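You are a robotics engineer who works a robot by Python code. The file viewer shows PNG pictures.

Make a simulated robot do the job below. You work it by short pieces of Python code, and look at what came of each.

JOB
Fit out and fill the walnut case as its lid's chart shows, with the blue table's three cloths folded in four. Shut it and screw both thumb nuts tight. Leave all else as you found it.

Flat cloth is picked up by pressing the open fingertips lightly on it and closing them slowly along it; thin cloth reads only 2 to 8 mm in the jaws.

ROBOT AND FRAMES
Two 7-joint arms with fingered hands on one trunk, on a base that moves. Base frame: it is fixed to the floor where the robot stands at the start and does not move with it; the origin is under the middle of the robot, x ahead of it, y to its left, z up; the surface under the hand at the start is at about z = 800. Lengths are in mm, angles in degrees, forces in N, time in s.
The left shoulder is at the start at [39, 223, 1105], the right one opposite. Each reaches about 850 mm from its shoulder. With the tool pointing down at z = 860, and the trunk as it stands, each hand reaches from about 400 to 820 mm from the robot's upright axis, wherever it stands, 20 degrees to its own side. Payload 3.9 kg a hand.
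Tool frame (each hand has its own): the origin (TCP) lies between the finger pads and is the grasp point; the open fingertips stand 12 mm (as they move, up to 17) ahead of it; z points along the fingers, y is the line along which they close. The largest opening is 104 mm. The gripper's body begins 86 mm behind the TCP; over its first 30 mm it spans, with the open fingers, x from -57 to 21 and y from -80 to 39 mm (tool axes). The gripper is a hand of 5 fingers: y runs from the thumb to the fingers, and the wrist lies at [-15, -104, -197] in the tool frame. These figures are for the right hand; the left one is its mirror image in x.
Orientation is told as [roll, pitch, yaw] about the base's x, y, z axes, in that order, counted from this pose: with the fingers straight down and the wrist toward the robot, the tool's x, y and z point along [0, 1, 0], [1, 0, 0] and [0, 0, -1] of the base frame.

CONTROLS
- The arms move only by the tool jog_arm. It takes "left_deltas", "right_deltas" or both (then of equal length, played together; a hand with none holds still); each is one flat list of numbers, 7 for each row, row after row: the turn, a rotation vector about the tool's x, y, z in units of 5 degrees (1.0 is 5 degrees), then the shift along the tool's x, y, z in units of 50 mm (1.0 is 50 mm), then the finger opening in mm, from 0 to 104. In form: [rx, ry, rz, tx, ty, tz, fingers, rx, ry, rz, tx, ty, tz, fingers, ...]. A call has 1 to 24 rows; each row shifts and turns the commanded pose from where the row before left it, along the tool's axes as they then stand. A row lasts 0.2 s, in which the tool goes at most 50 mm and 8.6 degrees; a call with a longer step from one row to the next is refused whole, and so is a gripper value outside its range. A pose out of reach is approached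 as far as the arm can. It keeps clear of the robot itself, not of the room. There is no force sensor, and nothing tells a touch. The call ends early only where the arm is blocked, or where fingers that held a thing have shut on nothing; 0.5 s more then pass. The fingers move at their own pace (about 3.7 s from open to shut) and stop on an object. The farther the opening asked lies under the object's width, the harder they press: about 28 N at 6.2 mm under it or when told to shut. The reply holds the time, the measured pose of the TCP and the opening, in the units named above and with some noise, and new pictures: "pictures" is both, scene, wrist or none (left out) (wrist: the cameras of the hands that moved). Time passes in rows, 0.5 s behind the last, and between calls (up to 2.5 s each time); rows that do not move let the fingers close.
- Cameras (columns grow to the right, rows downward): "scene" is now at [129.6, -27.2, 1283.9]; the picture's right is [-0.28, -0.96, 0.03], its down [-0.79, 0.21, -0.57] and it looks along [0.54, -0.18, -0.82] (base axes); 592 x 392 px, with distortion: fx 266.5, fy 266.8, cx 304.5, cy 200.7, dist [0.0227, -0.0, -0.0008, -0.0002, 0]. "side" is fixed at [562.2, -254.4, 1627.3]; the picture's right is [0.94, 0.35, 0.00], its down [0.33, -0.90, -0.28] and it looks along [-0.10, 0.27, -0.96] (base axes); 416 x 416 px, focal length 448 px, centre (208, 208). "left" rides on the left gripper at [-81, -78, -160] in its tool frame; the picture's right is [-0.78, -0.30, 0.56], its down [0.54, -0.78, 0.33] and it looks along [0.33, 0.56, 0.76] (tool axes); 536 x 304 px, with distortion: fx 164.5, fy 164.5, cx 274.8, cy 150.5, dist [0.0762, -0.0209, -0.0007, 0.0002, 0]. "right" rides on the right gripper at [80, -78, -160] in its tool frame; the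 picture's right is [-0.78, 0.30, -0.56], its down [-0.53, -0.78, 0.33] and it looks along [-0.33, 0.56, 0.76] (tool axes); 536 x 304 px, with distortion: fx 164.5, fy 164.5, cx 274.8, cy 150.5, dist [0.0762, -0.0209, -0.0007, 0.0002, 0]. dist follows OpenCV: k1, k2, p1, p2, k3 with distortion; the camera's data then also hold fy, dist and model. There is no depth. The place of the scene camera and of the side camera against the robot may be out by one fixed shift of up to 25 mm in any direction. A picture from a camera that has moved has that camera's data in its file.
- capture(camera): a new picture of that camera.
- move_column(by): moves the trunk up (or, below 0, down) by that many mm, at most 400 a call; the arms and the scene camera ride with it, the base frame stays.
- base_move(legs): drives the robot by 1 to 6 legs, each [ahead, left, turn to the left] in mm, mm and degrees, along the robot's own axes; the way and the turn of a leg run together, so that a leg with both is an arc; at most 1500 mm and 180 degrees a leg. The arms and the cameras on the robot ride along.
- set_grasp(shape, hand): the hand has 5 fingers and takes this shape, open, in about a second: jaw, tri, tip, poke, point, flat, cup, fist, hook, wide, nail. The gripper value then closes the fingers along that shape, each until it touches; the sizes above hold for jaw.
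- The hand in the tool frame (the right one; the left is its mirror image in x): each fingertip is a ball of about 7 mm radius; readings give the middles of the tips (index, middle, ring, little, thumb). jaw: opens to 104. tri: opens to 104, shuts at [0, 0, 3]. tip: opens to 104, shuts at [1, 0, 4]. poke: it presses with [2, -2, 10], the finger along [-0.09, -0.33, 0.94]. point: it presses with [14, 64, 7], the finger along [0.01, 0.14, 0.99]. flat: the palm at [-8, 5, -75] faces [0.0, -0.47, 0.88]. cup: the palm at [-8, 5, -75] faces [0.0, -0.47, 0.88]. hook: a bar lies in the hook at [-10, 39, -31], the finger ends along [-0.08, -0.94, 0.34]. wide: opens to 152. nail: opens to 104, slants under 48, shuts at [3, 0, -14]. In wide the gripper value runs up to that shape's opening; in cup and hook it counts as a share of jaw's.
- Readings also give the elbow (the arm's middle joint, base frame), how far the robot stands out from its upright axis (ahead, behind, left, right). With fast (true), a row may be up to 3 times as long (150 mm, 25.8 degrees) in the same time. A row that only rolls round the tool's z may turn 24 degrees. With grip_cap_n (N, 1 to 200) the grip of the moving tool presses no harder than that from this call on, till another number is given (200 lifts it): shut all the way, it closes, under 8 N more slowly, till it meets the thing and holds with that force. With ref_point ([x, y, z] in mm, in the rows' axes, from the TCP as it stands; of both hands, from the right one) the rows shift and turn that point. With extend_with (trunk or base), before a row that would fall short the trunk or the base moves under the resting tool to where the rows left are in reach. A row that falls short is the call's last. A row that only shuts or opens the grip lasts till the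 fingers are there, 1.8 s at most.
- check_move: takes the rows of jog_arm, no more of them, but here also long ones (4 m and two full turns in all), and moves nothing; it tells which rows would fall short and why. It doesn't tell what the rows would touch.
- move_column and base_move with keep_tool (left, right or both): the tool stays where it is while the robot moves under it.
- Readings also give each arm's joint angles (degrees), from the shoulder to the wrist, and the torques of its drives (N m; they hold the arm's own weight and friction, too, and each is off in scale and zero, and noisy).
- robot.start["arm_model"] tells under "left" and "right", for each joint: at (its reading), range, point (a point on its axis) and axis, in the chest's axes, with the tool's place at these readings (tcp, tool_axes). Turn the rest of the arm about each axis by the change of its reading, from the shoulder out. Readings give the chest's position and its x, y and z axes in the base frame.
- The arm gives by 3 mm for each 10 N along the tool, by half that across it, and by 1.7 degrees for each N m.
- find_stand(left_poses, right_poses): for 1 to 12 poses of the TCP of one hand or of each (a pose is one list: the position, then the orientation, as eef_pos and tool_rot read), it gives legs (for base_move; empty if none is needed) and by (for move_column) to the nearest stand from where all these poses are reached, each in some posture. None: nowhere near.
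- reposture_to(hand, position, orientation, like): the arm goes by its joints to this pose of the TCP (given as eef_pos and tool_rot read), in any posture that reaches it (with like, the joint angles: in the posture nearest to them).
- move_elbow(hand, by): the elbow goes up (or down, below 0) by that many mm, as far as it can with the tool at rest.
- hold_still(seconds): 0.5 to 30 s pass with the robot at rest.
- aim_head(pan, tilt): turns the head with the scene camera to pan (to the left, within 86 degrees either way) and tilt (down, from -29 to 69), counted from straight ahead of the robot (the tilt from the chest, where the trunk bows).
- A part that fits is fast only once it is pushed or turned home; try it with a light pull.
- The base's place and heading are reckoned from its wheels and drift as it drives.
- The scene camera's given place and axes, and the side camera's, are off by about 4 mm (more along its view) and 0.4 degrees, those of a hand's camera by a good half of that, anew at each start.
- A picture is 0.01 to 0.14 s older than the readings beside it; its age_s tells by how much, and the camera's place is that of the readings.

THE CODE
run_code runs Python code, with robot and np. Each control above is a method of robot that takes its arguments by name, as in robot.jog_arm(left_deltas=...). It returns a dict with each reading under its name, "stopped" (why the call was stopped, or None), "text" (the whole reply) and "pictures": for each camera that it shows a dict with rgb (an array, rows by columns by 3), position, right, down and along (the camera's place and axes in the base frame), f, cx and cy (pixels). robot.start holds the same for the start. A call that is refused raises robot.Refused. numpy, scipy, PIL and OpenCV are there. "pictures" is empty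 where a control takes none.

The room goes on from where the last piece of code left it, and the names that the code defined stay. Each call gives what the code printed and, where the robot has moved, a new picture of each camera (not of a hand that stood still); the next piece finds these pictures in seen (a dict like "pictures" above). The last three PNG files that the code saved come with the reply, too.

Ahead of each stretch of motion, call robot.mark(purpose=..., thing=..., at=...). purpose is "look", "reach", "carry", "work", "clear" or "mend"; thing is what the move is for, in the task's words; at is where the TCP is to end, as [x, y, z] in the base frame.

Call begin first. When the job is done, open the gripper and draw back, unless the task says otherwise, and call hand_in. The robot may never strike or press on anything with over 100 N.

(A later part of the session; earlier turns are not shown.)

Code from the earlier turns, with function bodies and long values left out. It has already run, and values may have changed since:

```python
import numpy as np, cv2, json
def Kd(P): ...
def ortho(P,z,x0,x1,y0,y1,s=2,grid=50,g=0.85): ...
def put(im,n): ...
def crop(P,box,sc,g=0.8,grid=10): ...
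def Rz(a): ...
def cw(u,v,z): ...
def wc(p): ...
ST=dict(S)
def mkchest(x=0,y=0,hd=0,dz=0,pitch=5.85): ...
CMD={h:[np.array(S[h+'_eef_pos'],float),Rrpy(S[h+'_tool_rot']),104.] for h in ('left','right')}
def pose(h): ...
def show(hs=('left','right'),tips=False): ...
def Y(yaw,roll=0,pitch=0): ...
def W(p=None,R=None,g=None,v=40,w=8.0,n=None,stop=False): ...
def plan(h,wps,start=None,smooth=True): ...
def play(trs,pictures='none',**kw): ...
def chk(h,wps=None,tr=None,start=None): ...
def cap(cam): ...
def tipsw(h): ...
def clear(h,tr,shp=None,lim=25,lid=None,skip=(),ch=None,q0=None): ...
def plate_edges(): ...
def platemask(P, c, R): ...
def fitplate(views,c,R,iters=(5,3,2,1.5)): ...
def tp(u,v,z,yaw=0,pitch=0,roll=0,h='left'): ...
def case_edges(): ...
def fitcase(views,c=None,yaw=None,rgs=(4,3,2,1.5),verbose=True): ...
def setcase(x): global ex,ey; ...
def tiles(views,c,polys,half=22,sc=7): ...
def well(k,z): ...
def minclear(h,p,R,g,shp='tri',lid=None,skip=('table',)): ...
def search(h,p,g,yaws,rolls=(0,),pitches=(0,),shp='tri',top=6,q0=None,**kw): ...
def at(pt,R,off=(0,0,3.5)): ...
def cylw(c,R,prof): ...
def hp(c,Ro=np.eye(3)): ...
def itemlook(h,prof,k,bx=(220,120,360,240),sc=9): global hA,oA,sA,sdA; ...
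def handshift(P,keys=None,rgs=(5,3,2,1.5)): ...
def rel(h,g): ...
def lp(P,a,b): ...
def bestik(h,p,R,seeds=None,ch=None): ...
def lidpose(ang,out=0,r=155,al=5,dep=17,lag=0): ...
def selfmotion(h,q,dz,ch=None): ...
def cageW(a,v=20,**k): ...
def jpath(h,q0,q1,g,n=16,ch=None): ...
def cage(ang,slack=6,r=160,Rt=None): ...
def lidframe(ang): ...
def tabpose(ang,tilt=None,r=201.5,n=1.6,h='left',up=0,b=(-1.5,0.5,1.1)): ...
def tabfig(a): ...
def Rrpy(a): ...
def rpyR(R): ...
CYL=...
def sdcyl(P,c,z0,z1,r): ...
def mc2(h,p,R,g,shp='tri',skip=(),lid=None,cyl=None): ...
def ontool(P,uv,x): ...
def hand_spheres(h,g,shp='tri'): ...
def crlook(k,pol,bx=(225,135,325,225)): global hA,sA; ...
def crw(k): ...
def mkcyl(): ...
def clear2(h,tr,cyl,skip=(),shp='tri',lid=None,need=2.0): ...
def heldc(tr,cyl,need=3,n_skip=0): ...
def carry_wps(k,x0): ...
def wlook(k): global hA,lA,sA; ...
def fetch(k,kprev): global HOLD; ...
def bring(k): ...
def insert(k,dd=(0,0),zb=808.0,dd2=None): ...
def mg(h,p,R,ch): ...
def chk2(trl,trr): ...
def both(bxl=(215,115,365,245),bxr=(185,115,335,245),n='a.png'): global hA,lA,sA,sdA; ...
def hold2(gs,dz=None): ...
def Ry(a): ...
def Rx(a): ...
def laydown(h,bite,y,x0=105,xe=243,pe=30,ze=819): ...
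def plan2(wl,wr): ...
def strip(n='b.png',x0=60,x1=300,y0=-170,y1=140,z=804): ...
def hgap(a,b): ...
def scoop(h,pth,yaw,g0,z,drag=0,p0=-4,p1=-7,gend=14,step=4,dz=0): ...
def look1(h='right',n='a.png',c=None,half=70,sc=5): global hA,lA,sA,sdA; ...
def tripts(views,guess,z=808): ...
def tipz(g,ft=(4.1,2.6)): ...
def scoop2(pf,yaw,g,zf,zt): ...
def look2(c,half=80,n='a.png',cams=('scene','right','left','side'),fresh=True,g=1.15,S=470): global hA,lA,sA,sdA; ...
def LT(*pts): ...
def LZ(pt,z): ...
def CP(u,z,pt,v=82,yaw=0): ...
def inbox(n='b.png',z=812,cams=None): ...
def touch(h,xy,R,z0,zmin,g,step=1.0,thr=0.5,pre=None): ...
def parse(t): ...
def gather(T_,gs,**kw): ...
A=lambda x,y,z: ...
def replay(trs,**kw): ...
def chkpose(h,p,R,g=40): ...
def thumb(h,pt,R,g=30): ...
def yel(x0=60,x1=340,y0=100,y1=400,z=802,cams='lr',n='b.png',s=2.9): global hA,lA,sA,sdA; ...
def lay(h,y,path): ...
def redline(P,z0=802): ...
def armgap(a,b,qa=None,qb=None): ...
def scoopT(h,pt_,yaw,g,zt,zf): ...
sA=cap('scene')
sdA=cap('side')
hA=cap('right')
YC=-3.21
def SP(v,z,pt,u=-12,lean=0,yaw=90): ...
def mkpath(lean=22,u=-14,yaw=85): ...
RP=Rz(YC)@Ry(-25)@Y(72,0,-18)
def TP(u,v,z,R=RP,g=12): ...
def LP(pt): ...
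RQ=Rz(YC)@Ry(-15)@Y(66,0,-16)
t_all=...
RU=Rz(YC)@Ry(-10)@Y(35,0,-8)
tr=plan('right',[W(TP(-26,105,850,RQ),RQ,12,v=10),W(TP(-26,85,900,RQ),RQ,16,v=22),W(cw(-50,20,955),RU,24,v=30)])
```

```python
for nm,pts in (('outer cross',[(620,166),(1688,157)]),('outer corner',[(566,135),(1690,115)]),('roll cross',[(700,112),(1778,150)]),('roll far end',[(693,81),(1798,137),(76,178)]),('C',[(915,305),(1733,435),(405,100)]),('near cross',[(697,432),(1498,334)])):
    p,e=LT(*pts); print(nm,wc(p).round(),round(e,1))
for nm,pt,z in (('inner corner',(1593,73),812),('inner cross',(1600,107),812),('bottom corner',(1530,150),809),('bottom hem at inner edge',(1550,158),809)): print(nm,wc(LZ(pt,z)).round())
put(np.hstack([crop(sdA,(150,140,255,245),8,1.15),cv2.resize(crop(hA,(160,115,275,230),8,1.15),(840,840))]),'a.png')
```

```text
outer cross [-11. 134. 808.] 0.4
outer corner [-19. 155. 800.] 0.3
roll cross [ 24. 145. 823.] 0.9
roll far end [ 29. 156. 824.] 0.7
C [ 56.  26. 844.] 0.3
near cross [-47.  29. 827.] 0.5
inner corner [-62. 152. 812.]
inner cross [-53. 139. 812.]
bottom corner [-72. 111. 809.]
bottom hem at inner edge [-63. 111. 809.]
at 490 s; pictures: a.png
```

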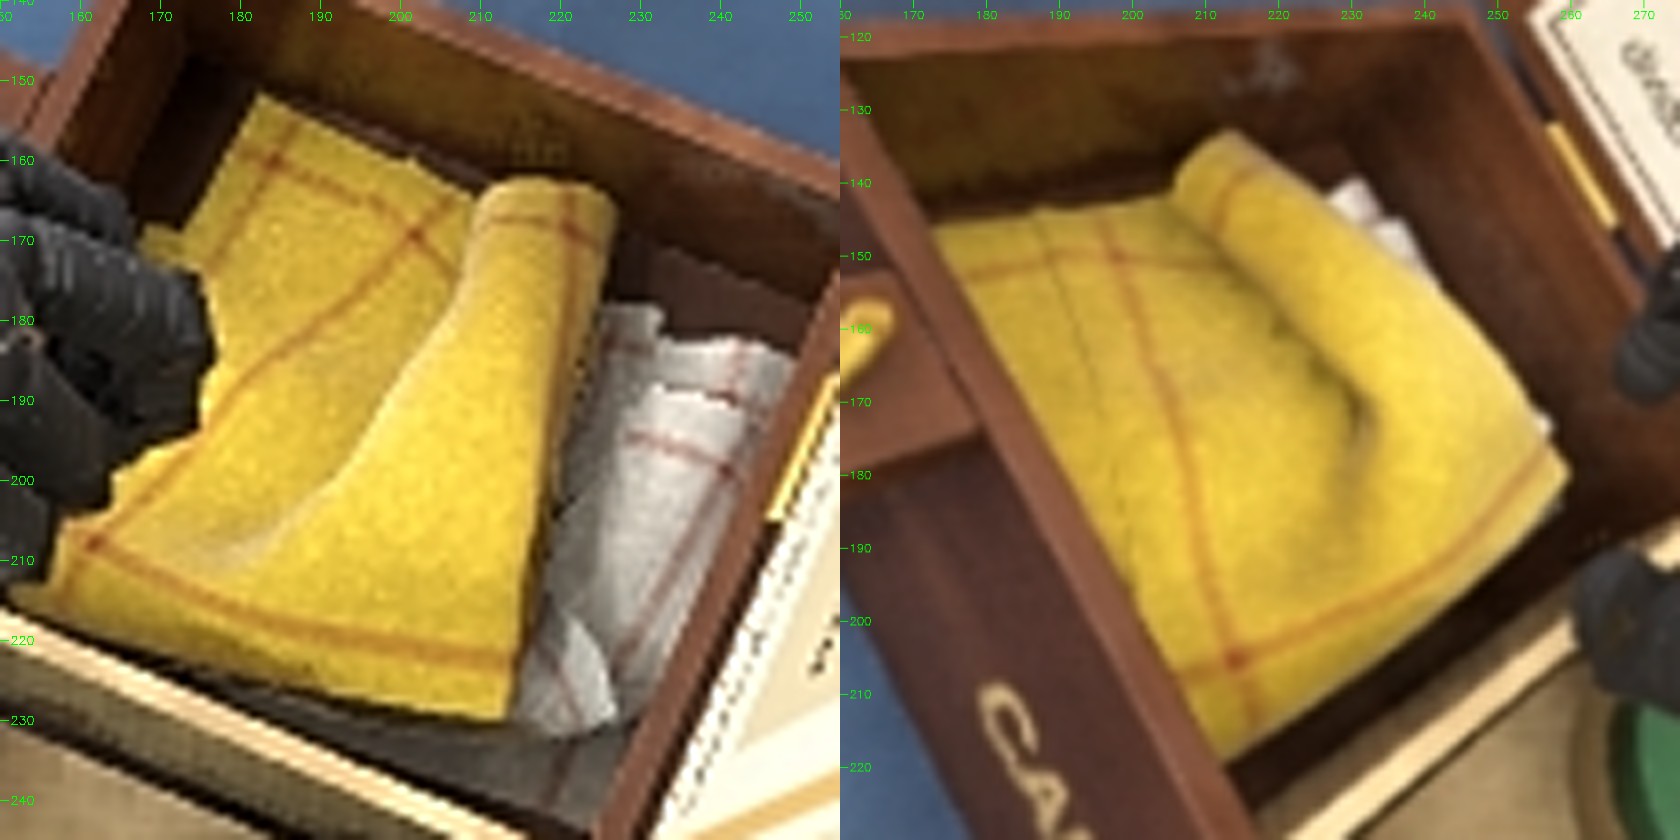

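```python
def spread(uf,v,g,zf,zt,yaw=0):
    return scoop2(cw(uf,v,0)[:2],YC+yaw,g,zf,zt)
S0=spread(25,116,23,823,822); S1=spread(25,116,62,823,818.5)
print(wc(S0[0]),rpyR(S0[1]),wc(S1[0]),rpyR(S1[1]))
t1=plan('right',[W(S0[0]+[-8,-25,85],Rz(10)@S0[1],23,v=30),W(S0[0]+[0,0,32],S0[1],23,v=22),W(S0[0]+[0,0,6],S0[1],23,v=9),W(S0[0],S0[1],23,v=3,stop=True)])
t2=[spread(25,116,g,823,822-3.5*(g-23)/39) for g in np.linspace(27,62,9)]
print(chk('right',tr=t1+t2)[:300]); clear('right',t1+t2,skip=('table',)); clear2('right',t1+t2,CYL,need=3)
```

```text
[  6.  116.  825.8] [ 0.  -3.8 -3.2] [-13.5 116.  824.1] [-0.  -4.5 -3.2]
every row is in reach
right fingertips at the last pose, as now bent (base frame): [[458.0, 14.0, 823.0], [457.0, -3.0, 823.0], [425.0, -18.0, 880.0], [423.0, -30.0, 887.0], [418.0, 7.0, 821.0]]
ik err 0.0 margin 21 end q [ 86.   2. -89.  50.  45. -61.  64.] {'front': (10.8, 'thumb', 21), 'lwall': (22.1, 'finger', 10), 'studL': (17.8, 'thumb', 21)}
{'front': (10.8, 'thumb', 21.5)}
at 490 s; pictures: scene, side
```

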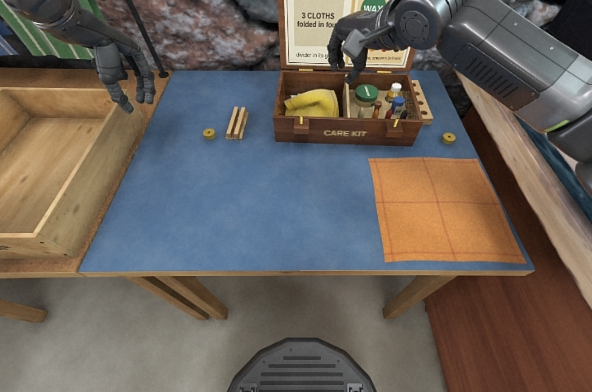

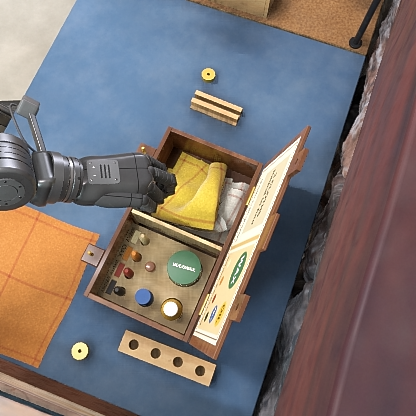

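```python
S0=spread(27,117,24,824,822.5)
t1=plan('right',[W(S0[0]+[-8,-25,85],Rz(10)@S0[1],24,v=30),W(S0[0]+[0,0,32],S0[1],24,v=22),W(S0[0]+[0,0,6],S0[1],24,v=9),W(S0[0],S0[1],24,v=3,stop=True)])
clear2('right',t1,CYL,need=3)
robot.mark(purpose='mend',thing='yellow cloth: spread its top layer even',at=[float(x) for x in S0[0].round()])
r=play({'right':t1}); show('right'); print(pose('right')[0]-CMD['right'][0],[wc(t).round(1) for t in tipsw('right')[[0,1,4]]])
look2(cw(0,110,825),half=75)
```

```text
{}
right t 493.0 [458.9, 6.1, 828.0] [-0.1, -4.3, -2.9] gap 23.0 | cmd [458.7   6.3 826.6] [-0.  -4.5 -3.2] 24.0 | q [83.8, -2.3, -81.3, 40.3, 42.4, -59.4, 55.1] elbow [100.0, -192.0, 1041.0]
[ 0.2 -0.2  1.4] [array([ 26.7, 125.7, 825.9]), array([ 27.3, 107.7, 824.9]), array([-10.5, 116.3, 824.1])]
at 493 s; pictures: scene, right, side, a.png
```

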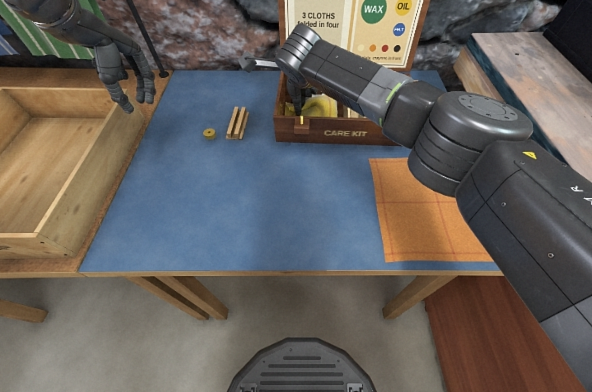

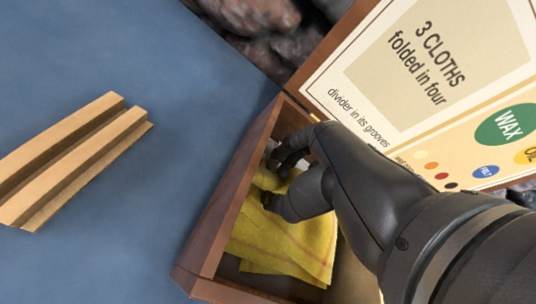

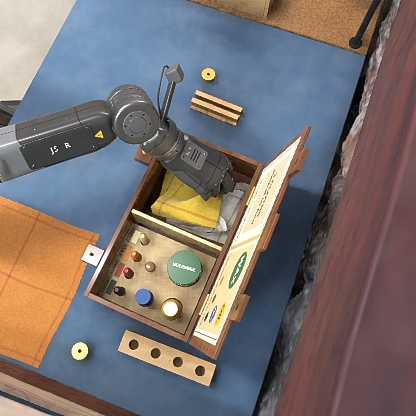

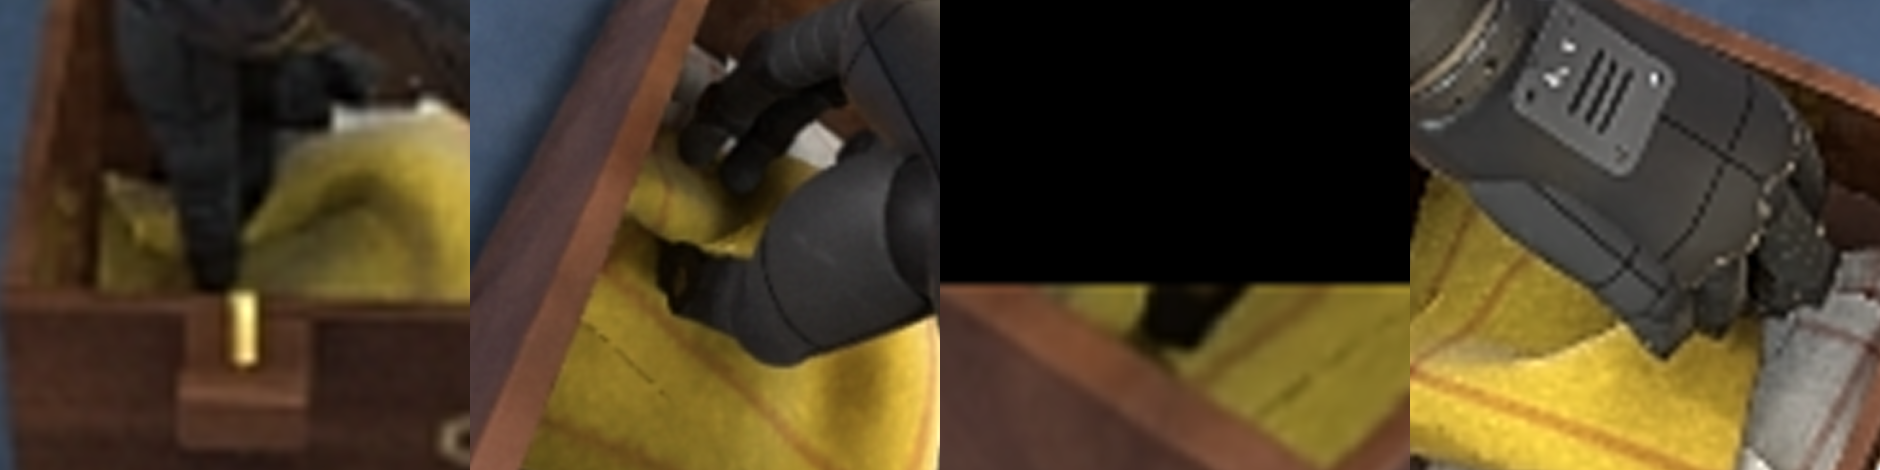

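```python
def sp_(g): return spread(27,117,g,823.3,821.5-3.5*(g-24)/38)
t2=[sp_(24)]+[sp_(g) for g in (28,32,36,40,44)]
r=replay({'right':t2}); print(ST['right_finger_gap'],pose('right')[0]-CMD['right'][0],[wc(t).round(1) for t in tipsw('right')[[0,1,4]]])
look2(cw(-10,110,825),half=75); inbox('c.png',z=815,cams=(sdA,hA))
```

```text
39.5 [-0.  -0.3  1.5] [array([ 22.2, 124.6, 824.5]), array([ 23. , 107.6, 826.1]), array([-27.2, 117.1, 822. ])]
at 495 s; pictures: scene, right, side, a.png, c.png
```

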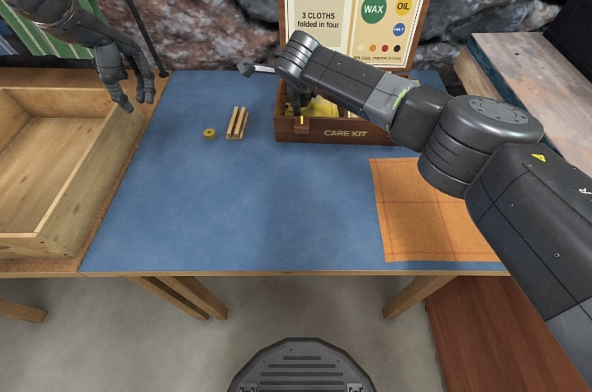

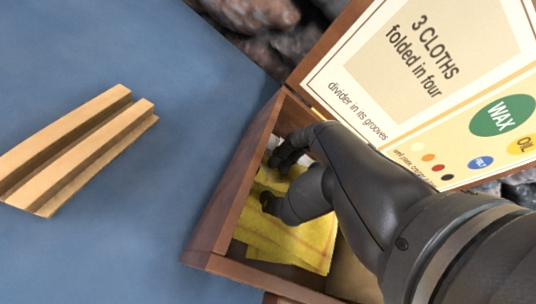

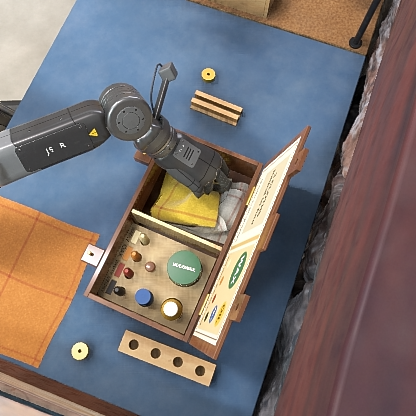

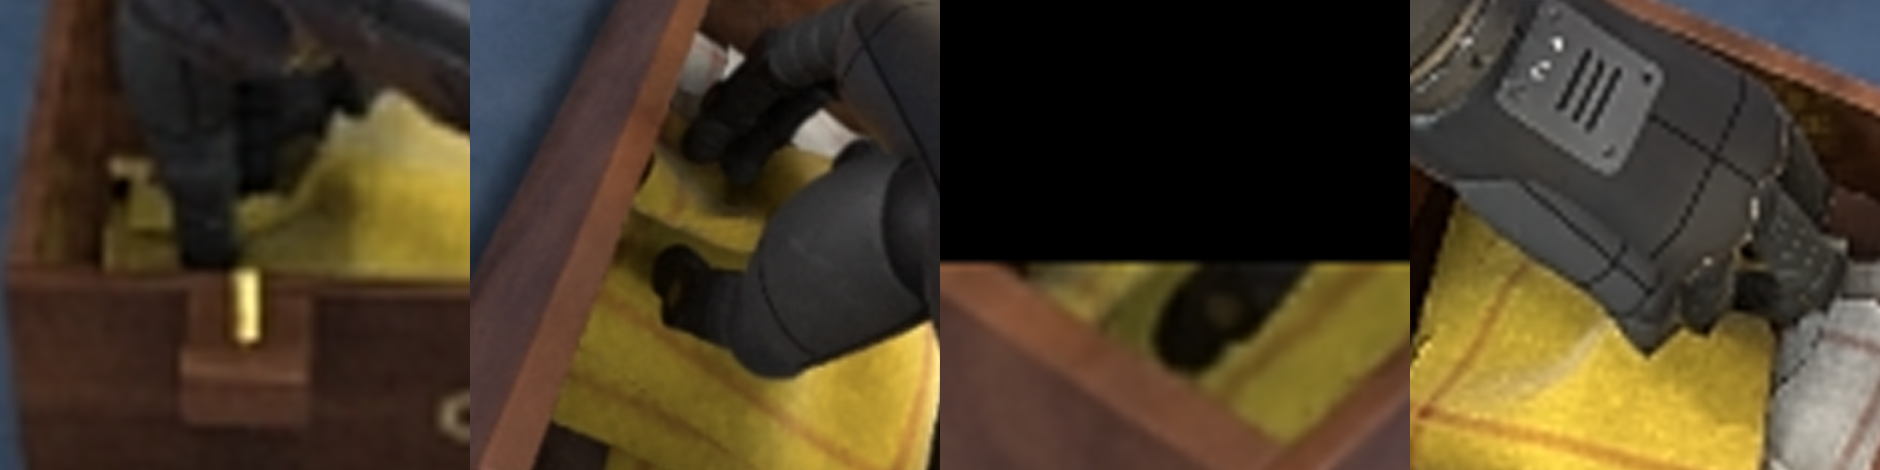

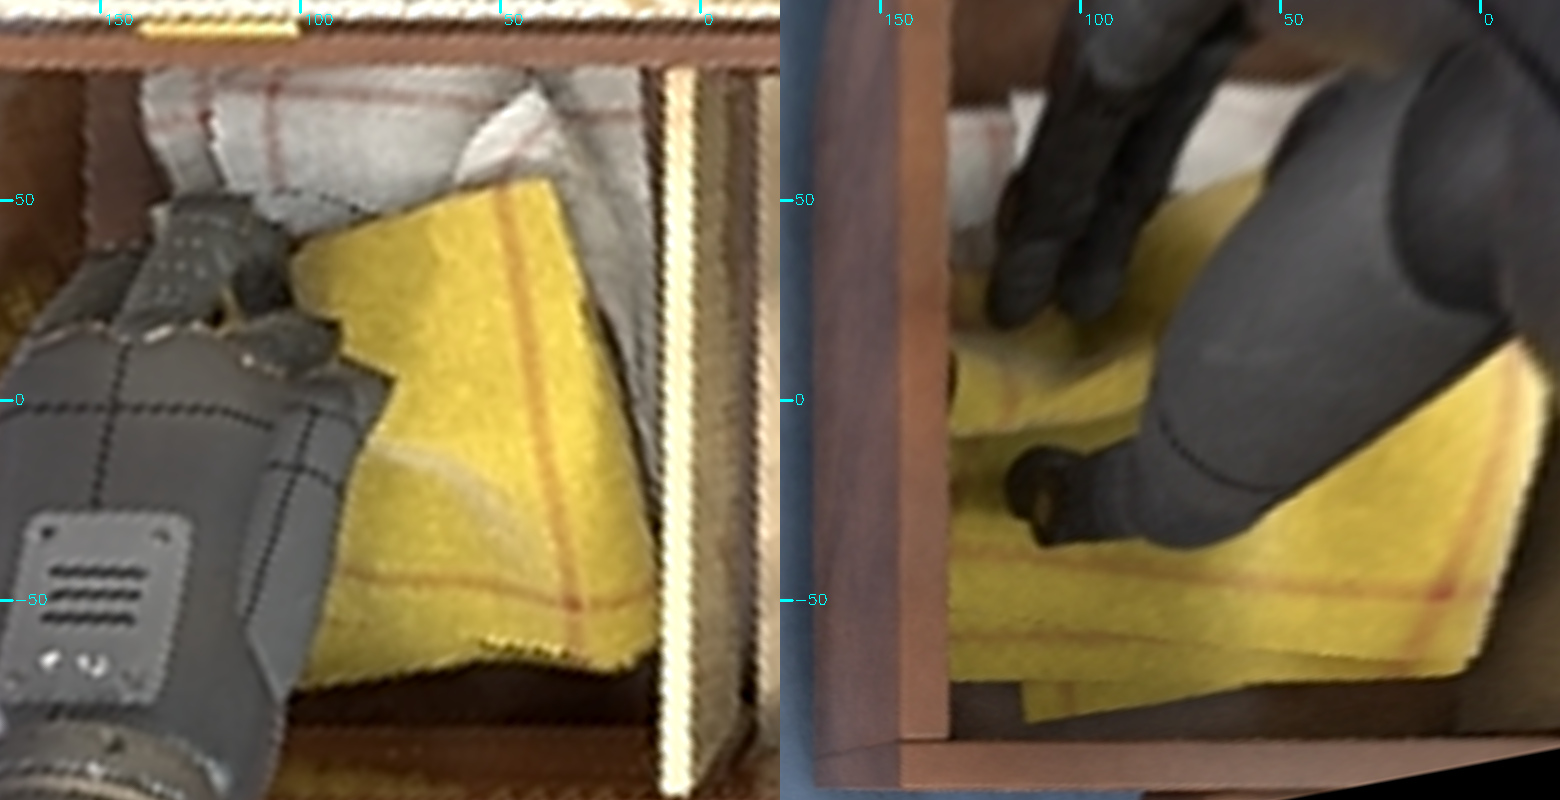

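```python
t2=[spread(27,117,g,823.3,z) for g,z in ((48,819),(52,818.3),(56,817.6),(60,817),(63,816.8))]; clear2('right',t2,CYL,need=3)
r=replay({'right':t2}); print(ST['right_finger_gap'],pose('right')[0]-CMD['right'][0],[wc(t).round(1) for t in tipsw('right')[[0,1,4]]])
look2(cw(-10,110,825),half=75); inbox('c.png',z=815,cams=(sdA,hA))
```

```text
{'front': (10.8, 'thumb', 4.5)}
68.9 [ 0.  -0.7  0.9] [array([ 25.9, 125.3, 824.8]), array([ 31.5, 107.9, 824.6]), array([-56. , 116.5, 817.5])]
at 497 s; pictures: scene, right, side, a.png, c.png
```

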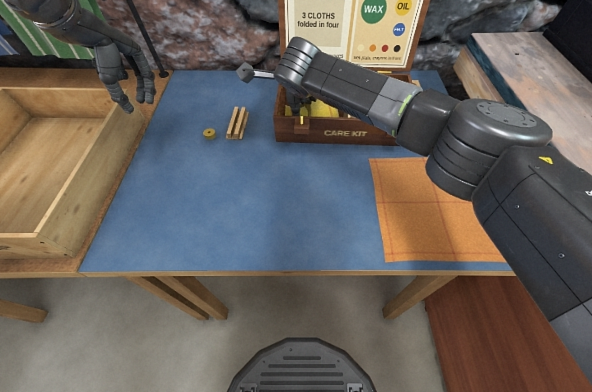

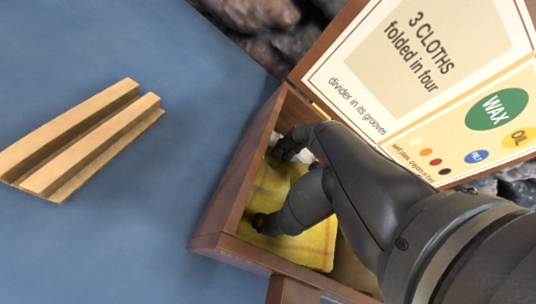

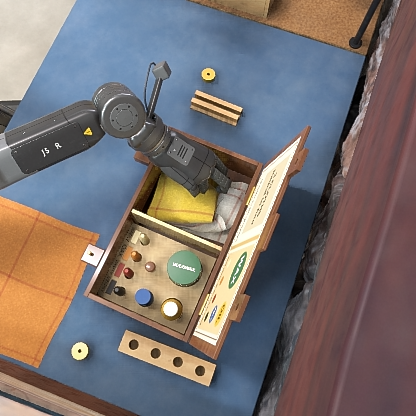

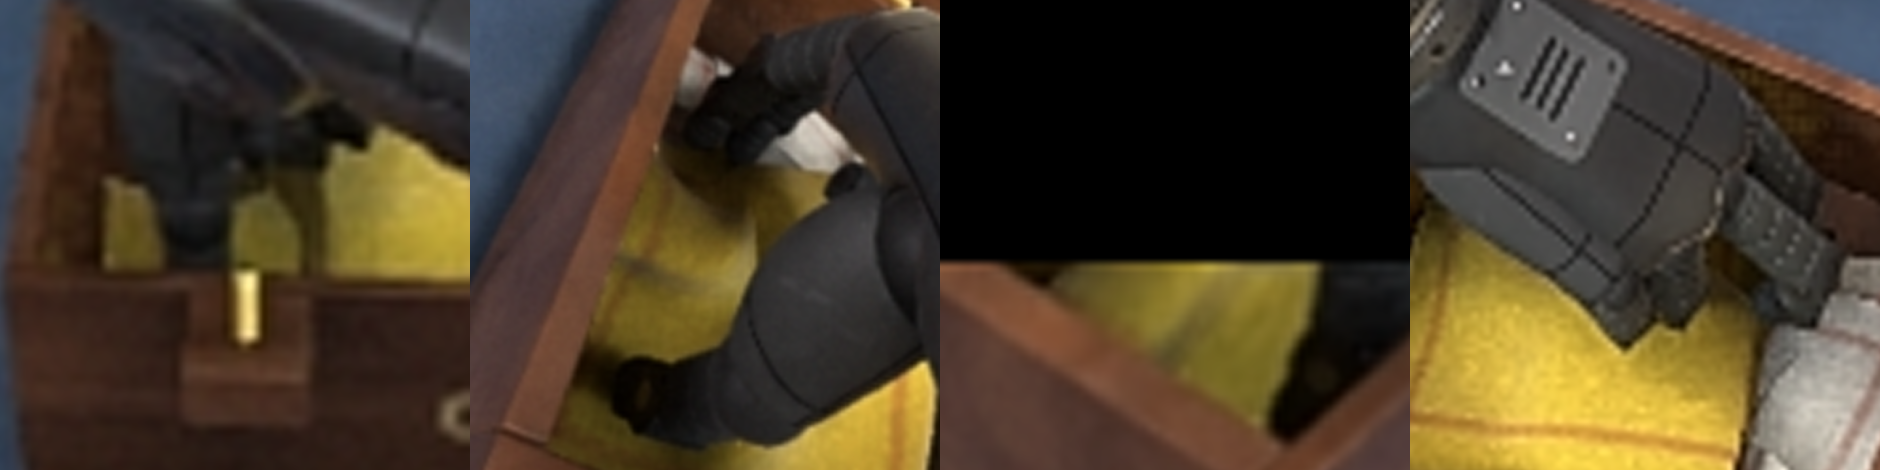

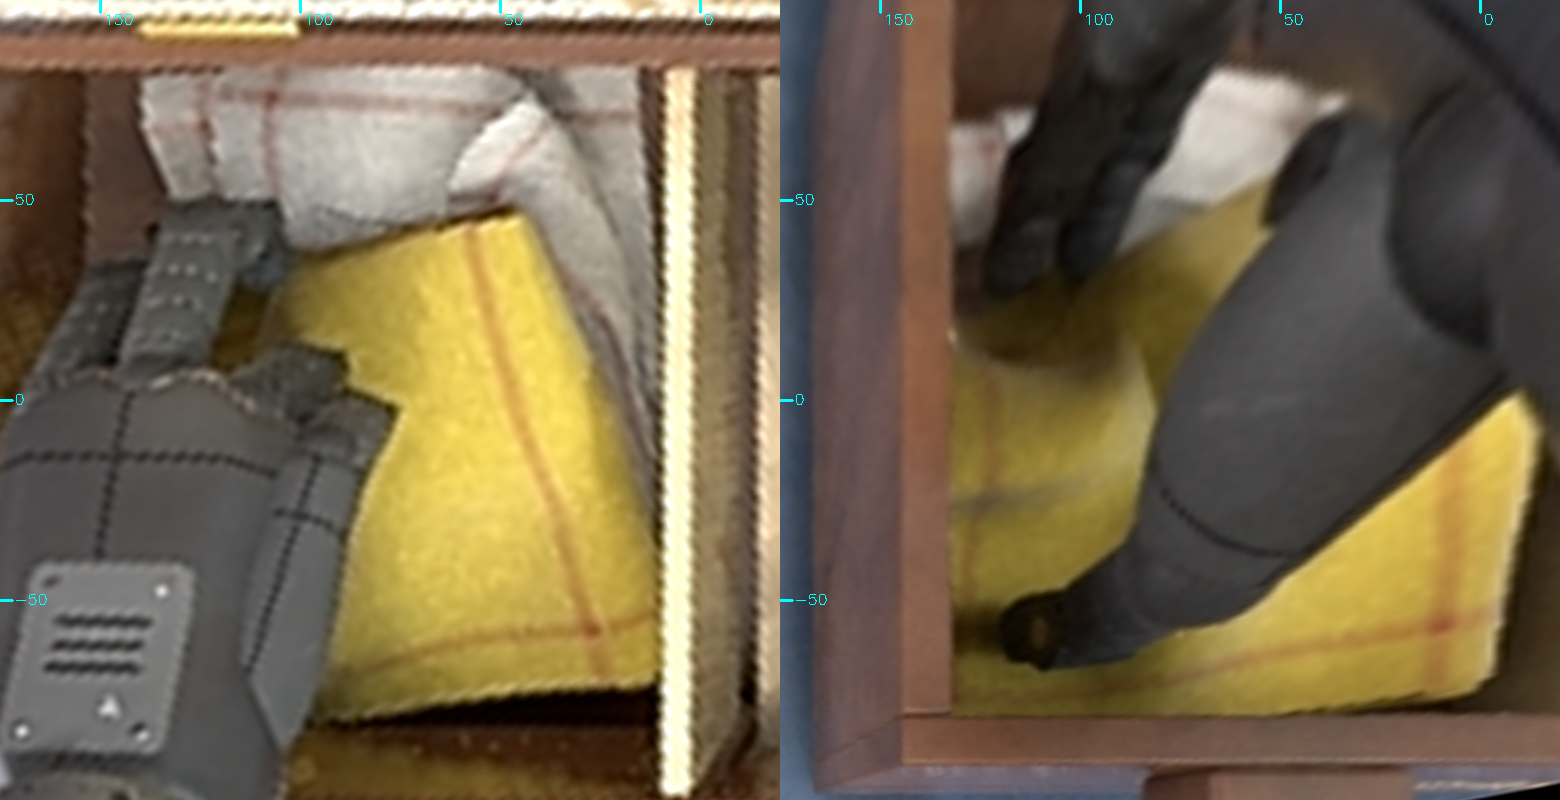

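```python
p0=CMD['right'][0].copy(); R_=Y(YC,0,-5)
tr=plan('right',[W(p0+[1,0,14],None,63,v=8),W(cw(-22,98,858),R_,45,v=12,n=4)]); clear2('right',tr,CYL,need=3)
r=replay({'right':tr}); print(ST['right_finger_gap'],[wc(t).round(1) for t in tipsw('right')[[0,1,4]]])
look2(cw(-15,100,820),half=85); inbox('c.png',z=815,cams=(sdA,hA))
```

```text
{'front': (10.9, 'thumb', 0.0)}
45.6 [array([  8.9, 106.3, 858.5]), array([  8.7,  89. , 858.5]), array([-49.8,  97.4, 854. ])]
at 499 s; pictures: scene, right, side, a.png, c.png
```

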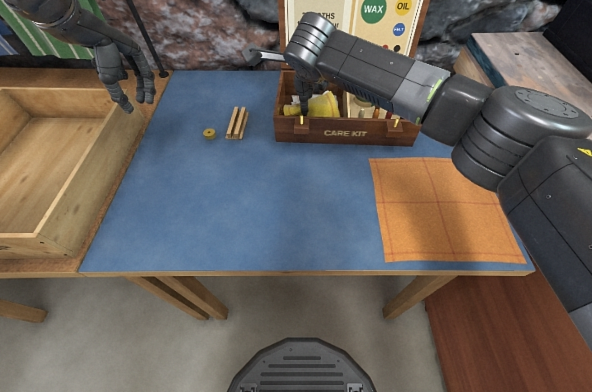

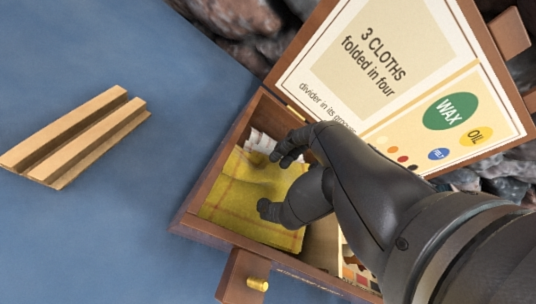

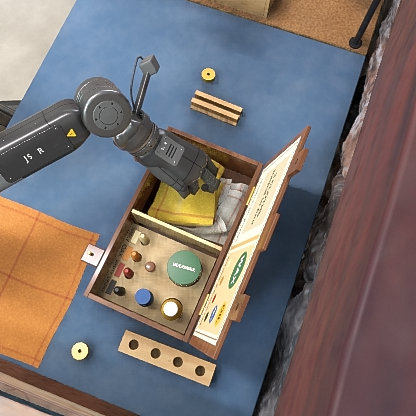

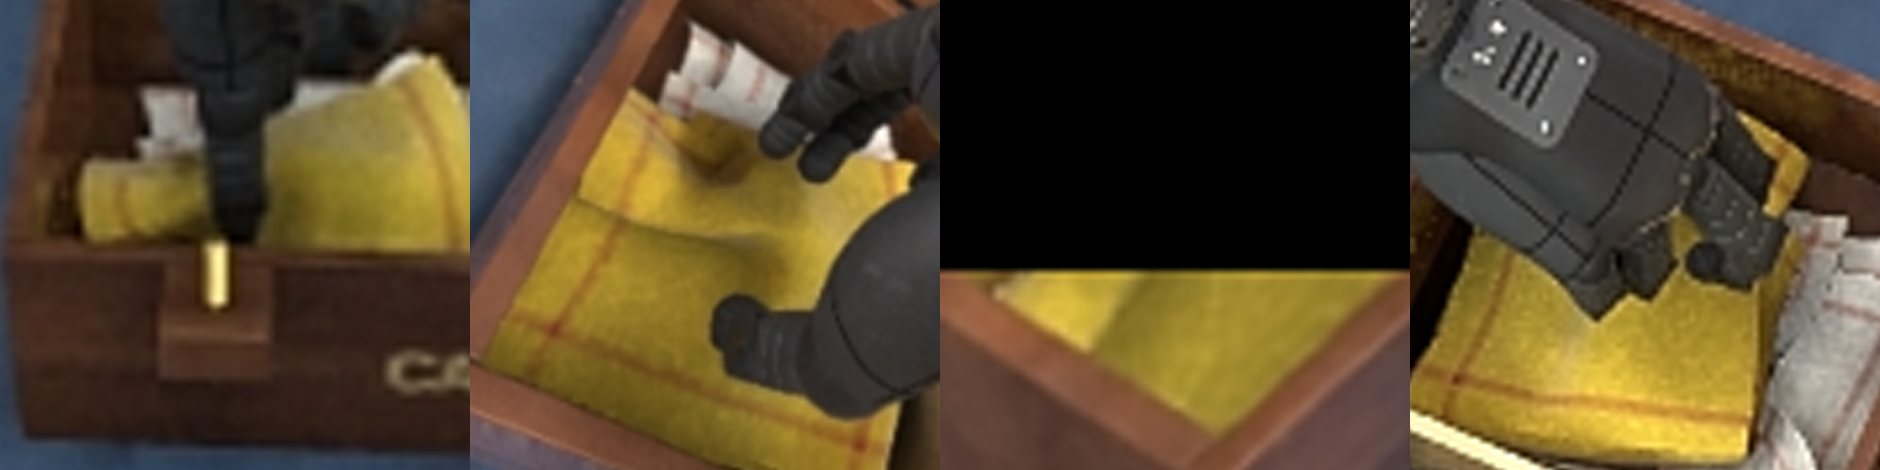

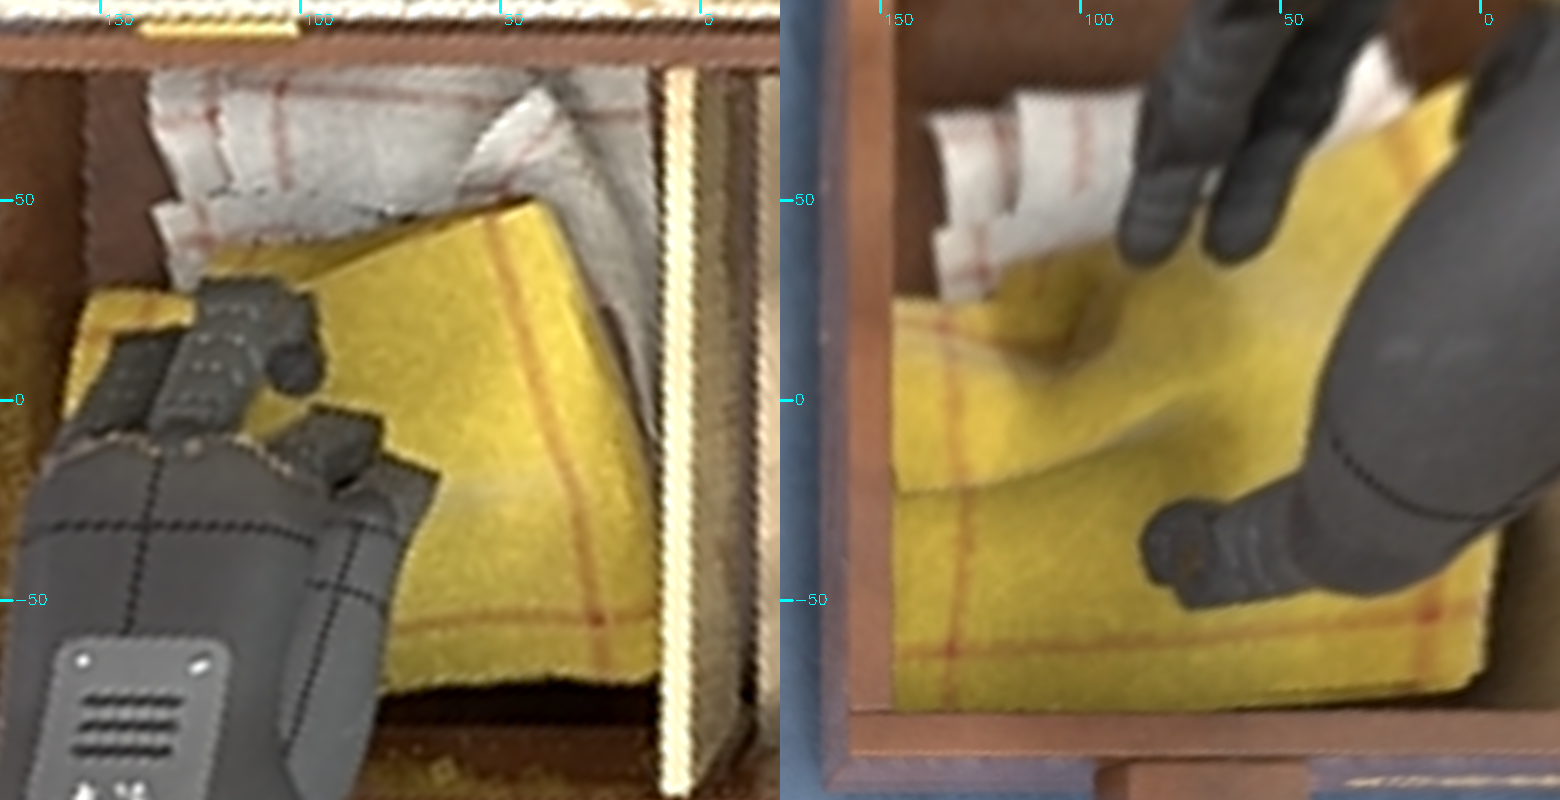

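```python
Sa=spread(3,131,40,825,815.6); Sb=spread(3,103,40,826,817.5); print(wc(Sa[0]),rpyR(Sa[1]))
t1=plan('right',[W(Sa[0]+[0,-4,20],Sa[1],40,v=16),W(Sa[0]+[0,0,5],Sa[1],40,v=8),W(Sa[0],Sa[1],40,v=3,stop=True)])
t2=plan('right',[W(Sb[0],Sb[1],40,v=5)],start=t1[-1])
print(chk('right',tr=t1+t2)[:50]); clear2('right',t1+t2,CYL,need=3)
robot.mark(purpose='mend',thing='yellow cloth: even its two halves',at=[float(x) for x in Sb[0].round()])
r=play({'right':t1}); print(pose('right')[0]-CMD['right'][0],[wc(t).round(1) for t in tipsw('right')[[0,1,4]]])
r=play({'right':t2}); print(pose('right')[0]-CMD['right'][0],[wc(t).round(1) for t in tipsw('right')[[0,1,4]]])
look2(cw(-15,90,820),half=85); inbox('c.png',z=815,cams=(sdA,hA))
```

```text
[-24.6 131.  823.6] [  0.  -11.5  -3.2]
every row is in reach
right fingertips at the last
{'front': (-1.9, 'thumb', 5.5), 'studL': (4.2, 'thumb', 11.5), 'lwall': (7.1, 'finger', 6.5)}
Traceback (most recent call last):
  File "code235", line 4, in <module>
    print(chk('right',tr=t1+t2)[:50]); clear2('right',t1+t2,CYL,need=3)
                                       ~~~~~~^^^^^^^^^^^^^^^^^^^^^^^^^^
  File "code99", line 13, in clear2
    print(best); assert all(v[0]>=need for v in best.values()),'too close'
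                        ~~~^^^^^^^^^^^^^^^^^^^^^^^^^^^^^^^^^^^
AssertionError: too close
at 499 s; pictures: scene, side
```

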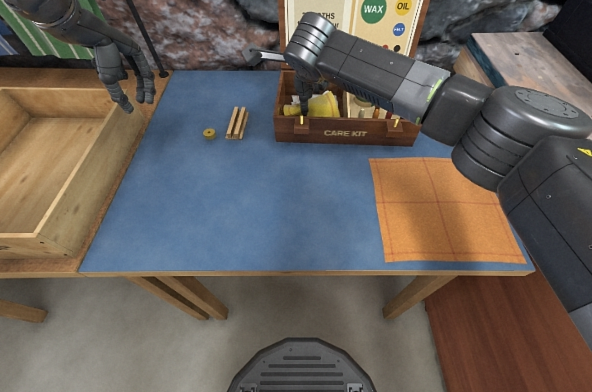

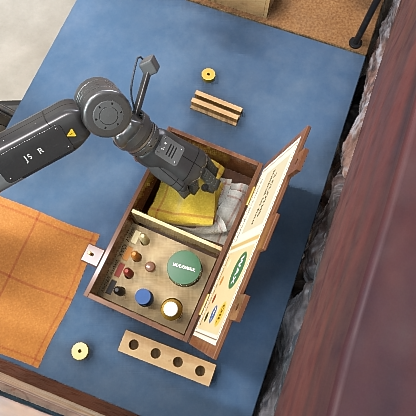

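```python
Sa=spread(11,131,41,824,815.8); Sb=spread(11,103,41,825.5,818); print(wc(Sa[0]),rpyR(Sa[1]))
t1=plan('right',[W(Sa[0]+[0,-4,20],Sa[1],41,v=16),W(Sa[0]+[0,0,5],Sa[1],41,v=8),W(Sa[0],Sa[1],41,v=3,stop=True)])
t2=plan('right',[W(Sb[0],Sb[1],41,v=5)],start=t1[-1])
print(chk('right',tr=t1+t2)[:50]); clear2('right',t1+t2,CYL,need=3)
robot.mark(purpose='mend',thing='yellow cloth: even its two halves',at=[float(x) for x in Sb[0].round()])
r=play({'right':t1}); print(pose('right')[0]-CMD['right'][0],[wc(t).round(1) for t in tipsw('right')[[0,1,4]]])
r=play({'right':t2}); print(pose('right')[0]-CMD['right'][0],[wc(t).round(1) for t in tipsw('right')[[0,1,4]]])
look2(cw(-15,90,820),half=85); inbox('c.png',z=815,cams=(sdA,hA))
```

```text
[-17.1 131.  823.2] [ -0.  -10.   -3.2]
every row is in reach
right fingertips at the last
{'studL': (12.6, 'thumb', 2.0), 'front': (6.6, 'thumb', 5.5), 'lwall': (7.1, 'finger', 6.0)}
[ 0.6 -0.5  2. ] [array([ 10.7, 138.6, 826.6]), array([ 11.1, 121.2, 827.6]), array([-43.4, 130.7, 817.1])]
[-0.1 -0.6  0.6] [array([ 10. , 110.5, 826.7]), array([ 10.4,  93.1, 827.7]), array([-45.1, 101.7, 818.6])]
at 503 s; pictures: scene, right, side, a.png, c.png
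```

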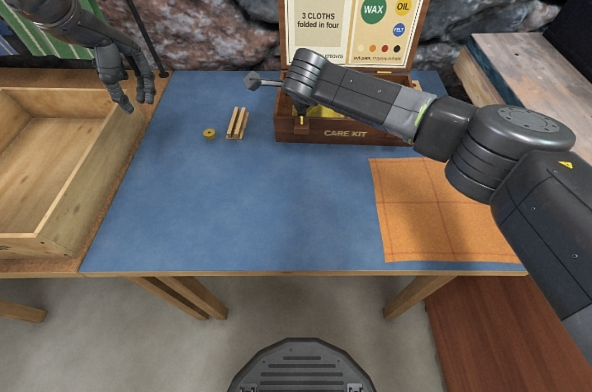

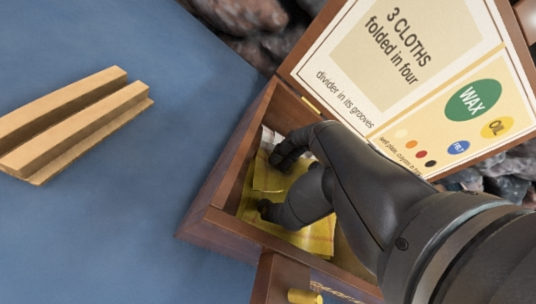

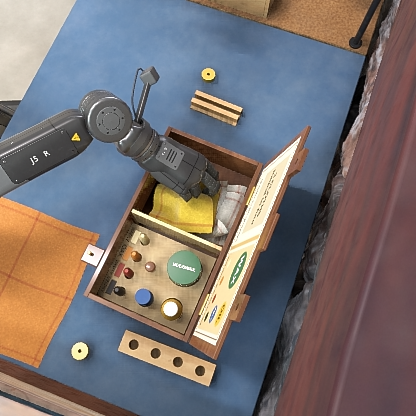

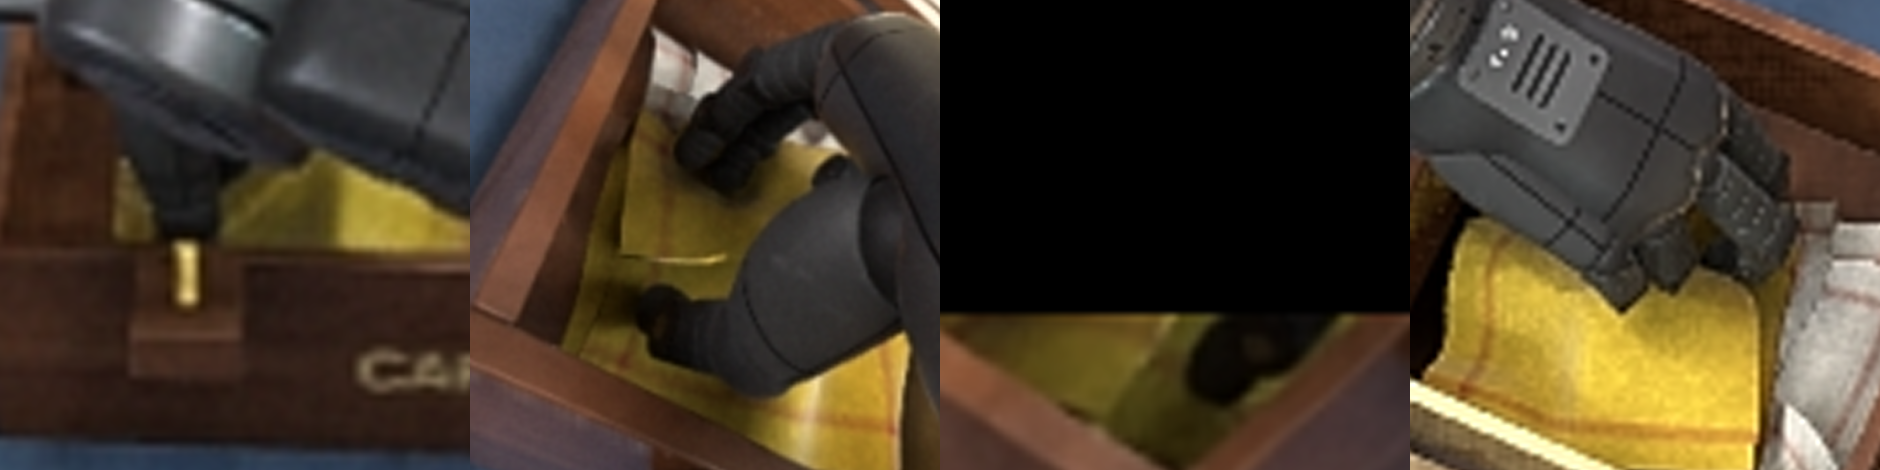

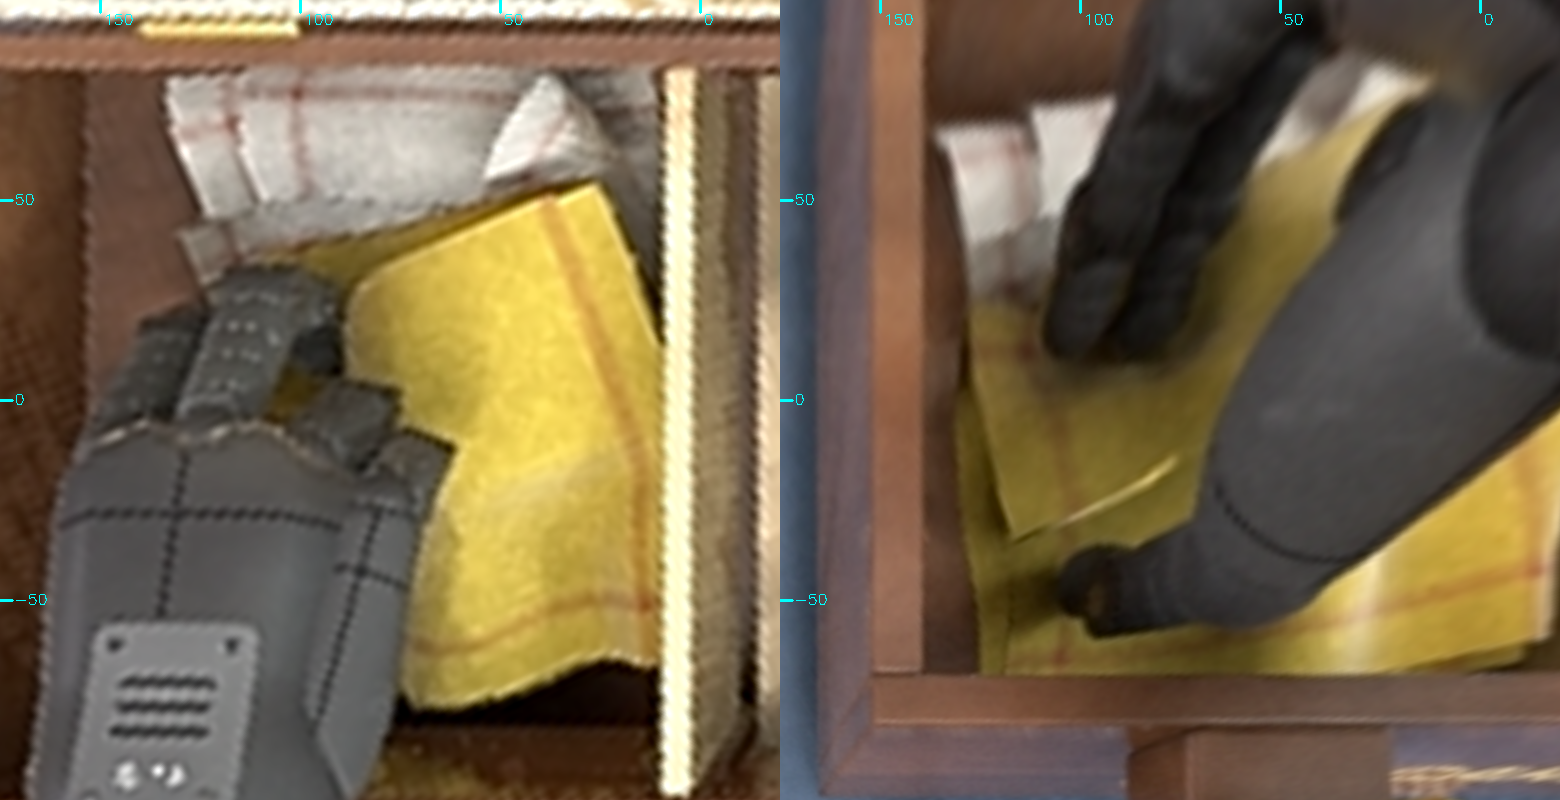

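```python
print(ST['robot x, y, heading'],ST['stands out'],ST['chest position'],ST['chest axes'],ST['trunk travel left (down, up)'])
print(robot.start['arm_model']['left']['range'],robot.start['arm_model']['right']['range'])
qL0=np.array(ST['left_joint angles']); qR0=np.array(ST['right_joint angles'])
cp=np.array(ST['chest position']); print(cp)
def chest_at(x,y,hd):
    c0,Rc0=mkchest(x,y,hd); return c0,Rc0
for bx,by,hd in ((-257,0,0),(-257,0,-20),(-257,-100,0),(-300,-100,-10),(-300,-180,0)):
    ch=mkchest(bx+(cp[0]+257)*np.cos(np.radians(hd)),by,hd); o=[]
    for x in (150,200):
        for h,y,yw in (('left',-200,-18),('left',-240,-30),('right',-366,18),('right',-330,25)):
            q,e,m=bestik(h,A(x,y,813),Y(yw,0,-5),seeds=[np.array([52.7,75.1,-64.4,123.5,39,-42.3,46.1]),np.array([81.4,9,-95.7,103.9,25.5,-78,85.4]),np.array([80,30,-85,90,60,-60,60.])],ch=ch); o.append(round(m) if e<1 else -round(e))
    print(bx,by,hd,o)
sA=cap('scene'); sdA=cap('side')
put(np.hstack([ortho(sA,801,20,360,-460,-120,s=2.5,g=1.1),ortho(sdA,801,20,360,-460,-120,s=2.5,g=1.1)]),'b.png')
```

```text
[-257.2, -3.1, -0.3] [750.0, 400.0, 540.0, 310.0] [-256.9, 1.0, 1109.2] [[0.9947, -0.0029, -0.1025], [0.0028, 1.0, -0.0015], [0.1025, 0.0012, 0.9947]] [-225.0, 166.0]
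[[-66.0, 170.0], [-23.0, 147.0], [-147.0, 147.0], [2.0, 144.0], [-164.0, 164.0], [-115.0, 115.0], [-172.0, 172.0]] [[-66.0, 170.0], [-23.0, 147.0], [-147.0, 147.0], [2.0, 144.0], [-164.0, 164.0], [-115.0, 115.0], [-172.0, 172.0]]
[-256.9    1.  1109.2]
-257 0 0 [14, 11, 22, 20, 14, 11, 30, 29]
-257 0 -20 [29, 31, 36, 35, 30, 34, 46, 45]
-257 -100 0 [30, 28, 12, 12, 32, 29, 21, 22]
-300 -100 -10 [32, 37, 28, 28, 37, 40, 39, 39]
-300 -180 0 [29, 33, 17, 19, 38, 42, 28, 29]
at 503 s; pictures: b.png
```

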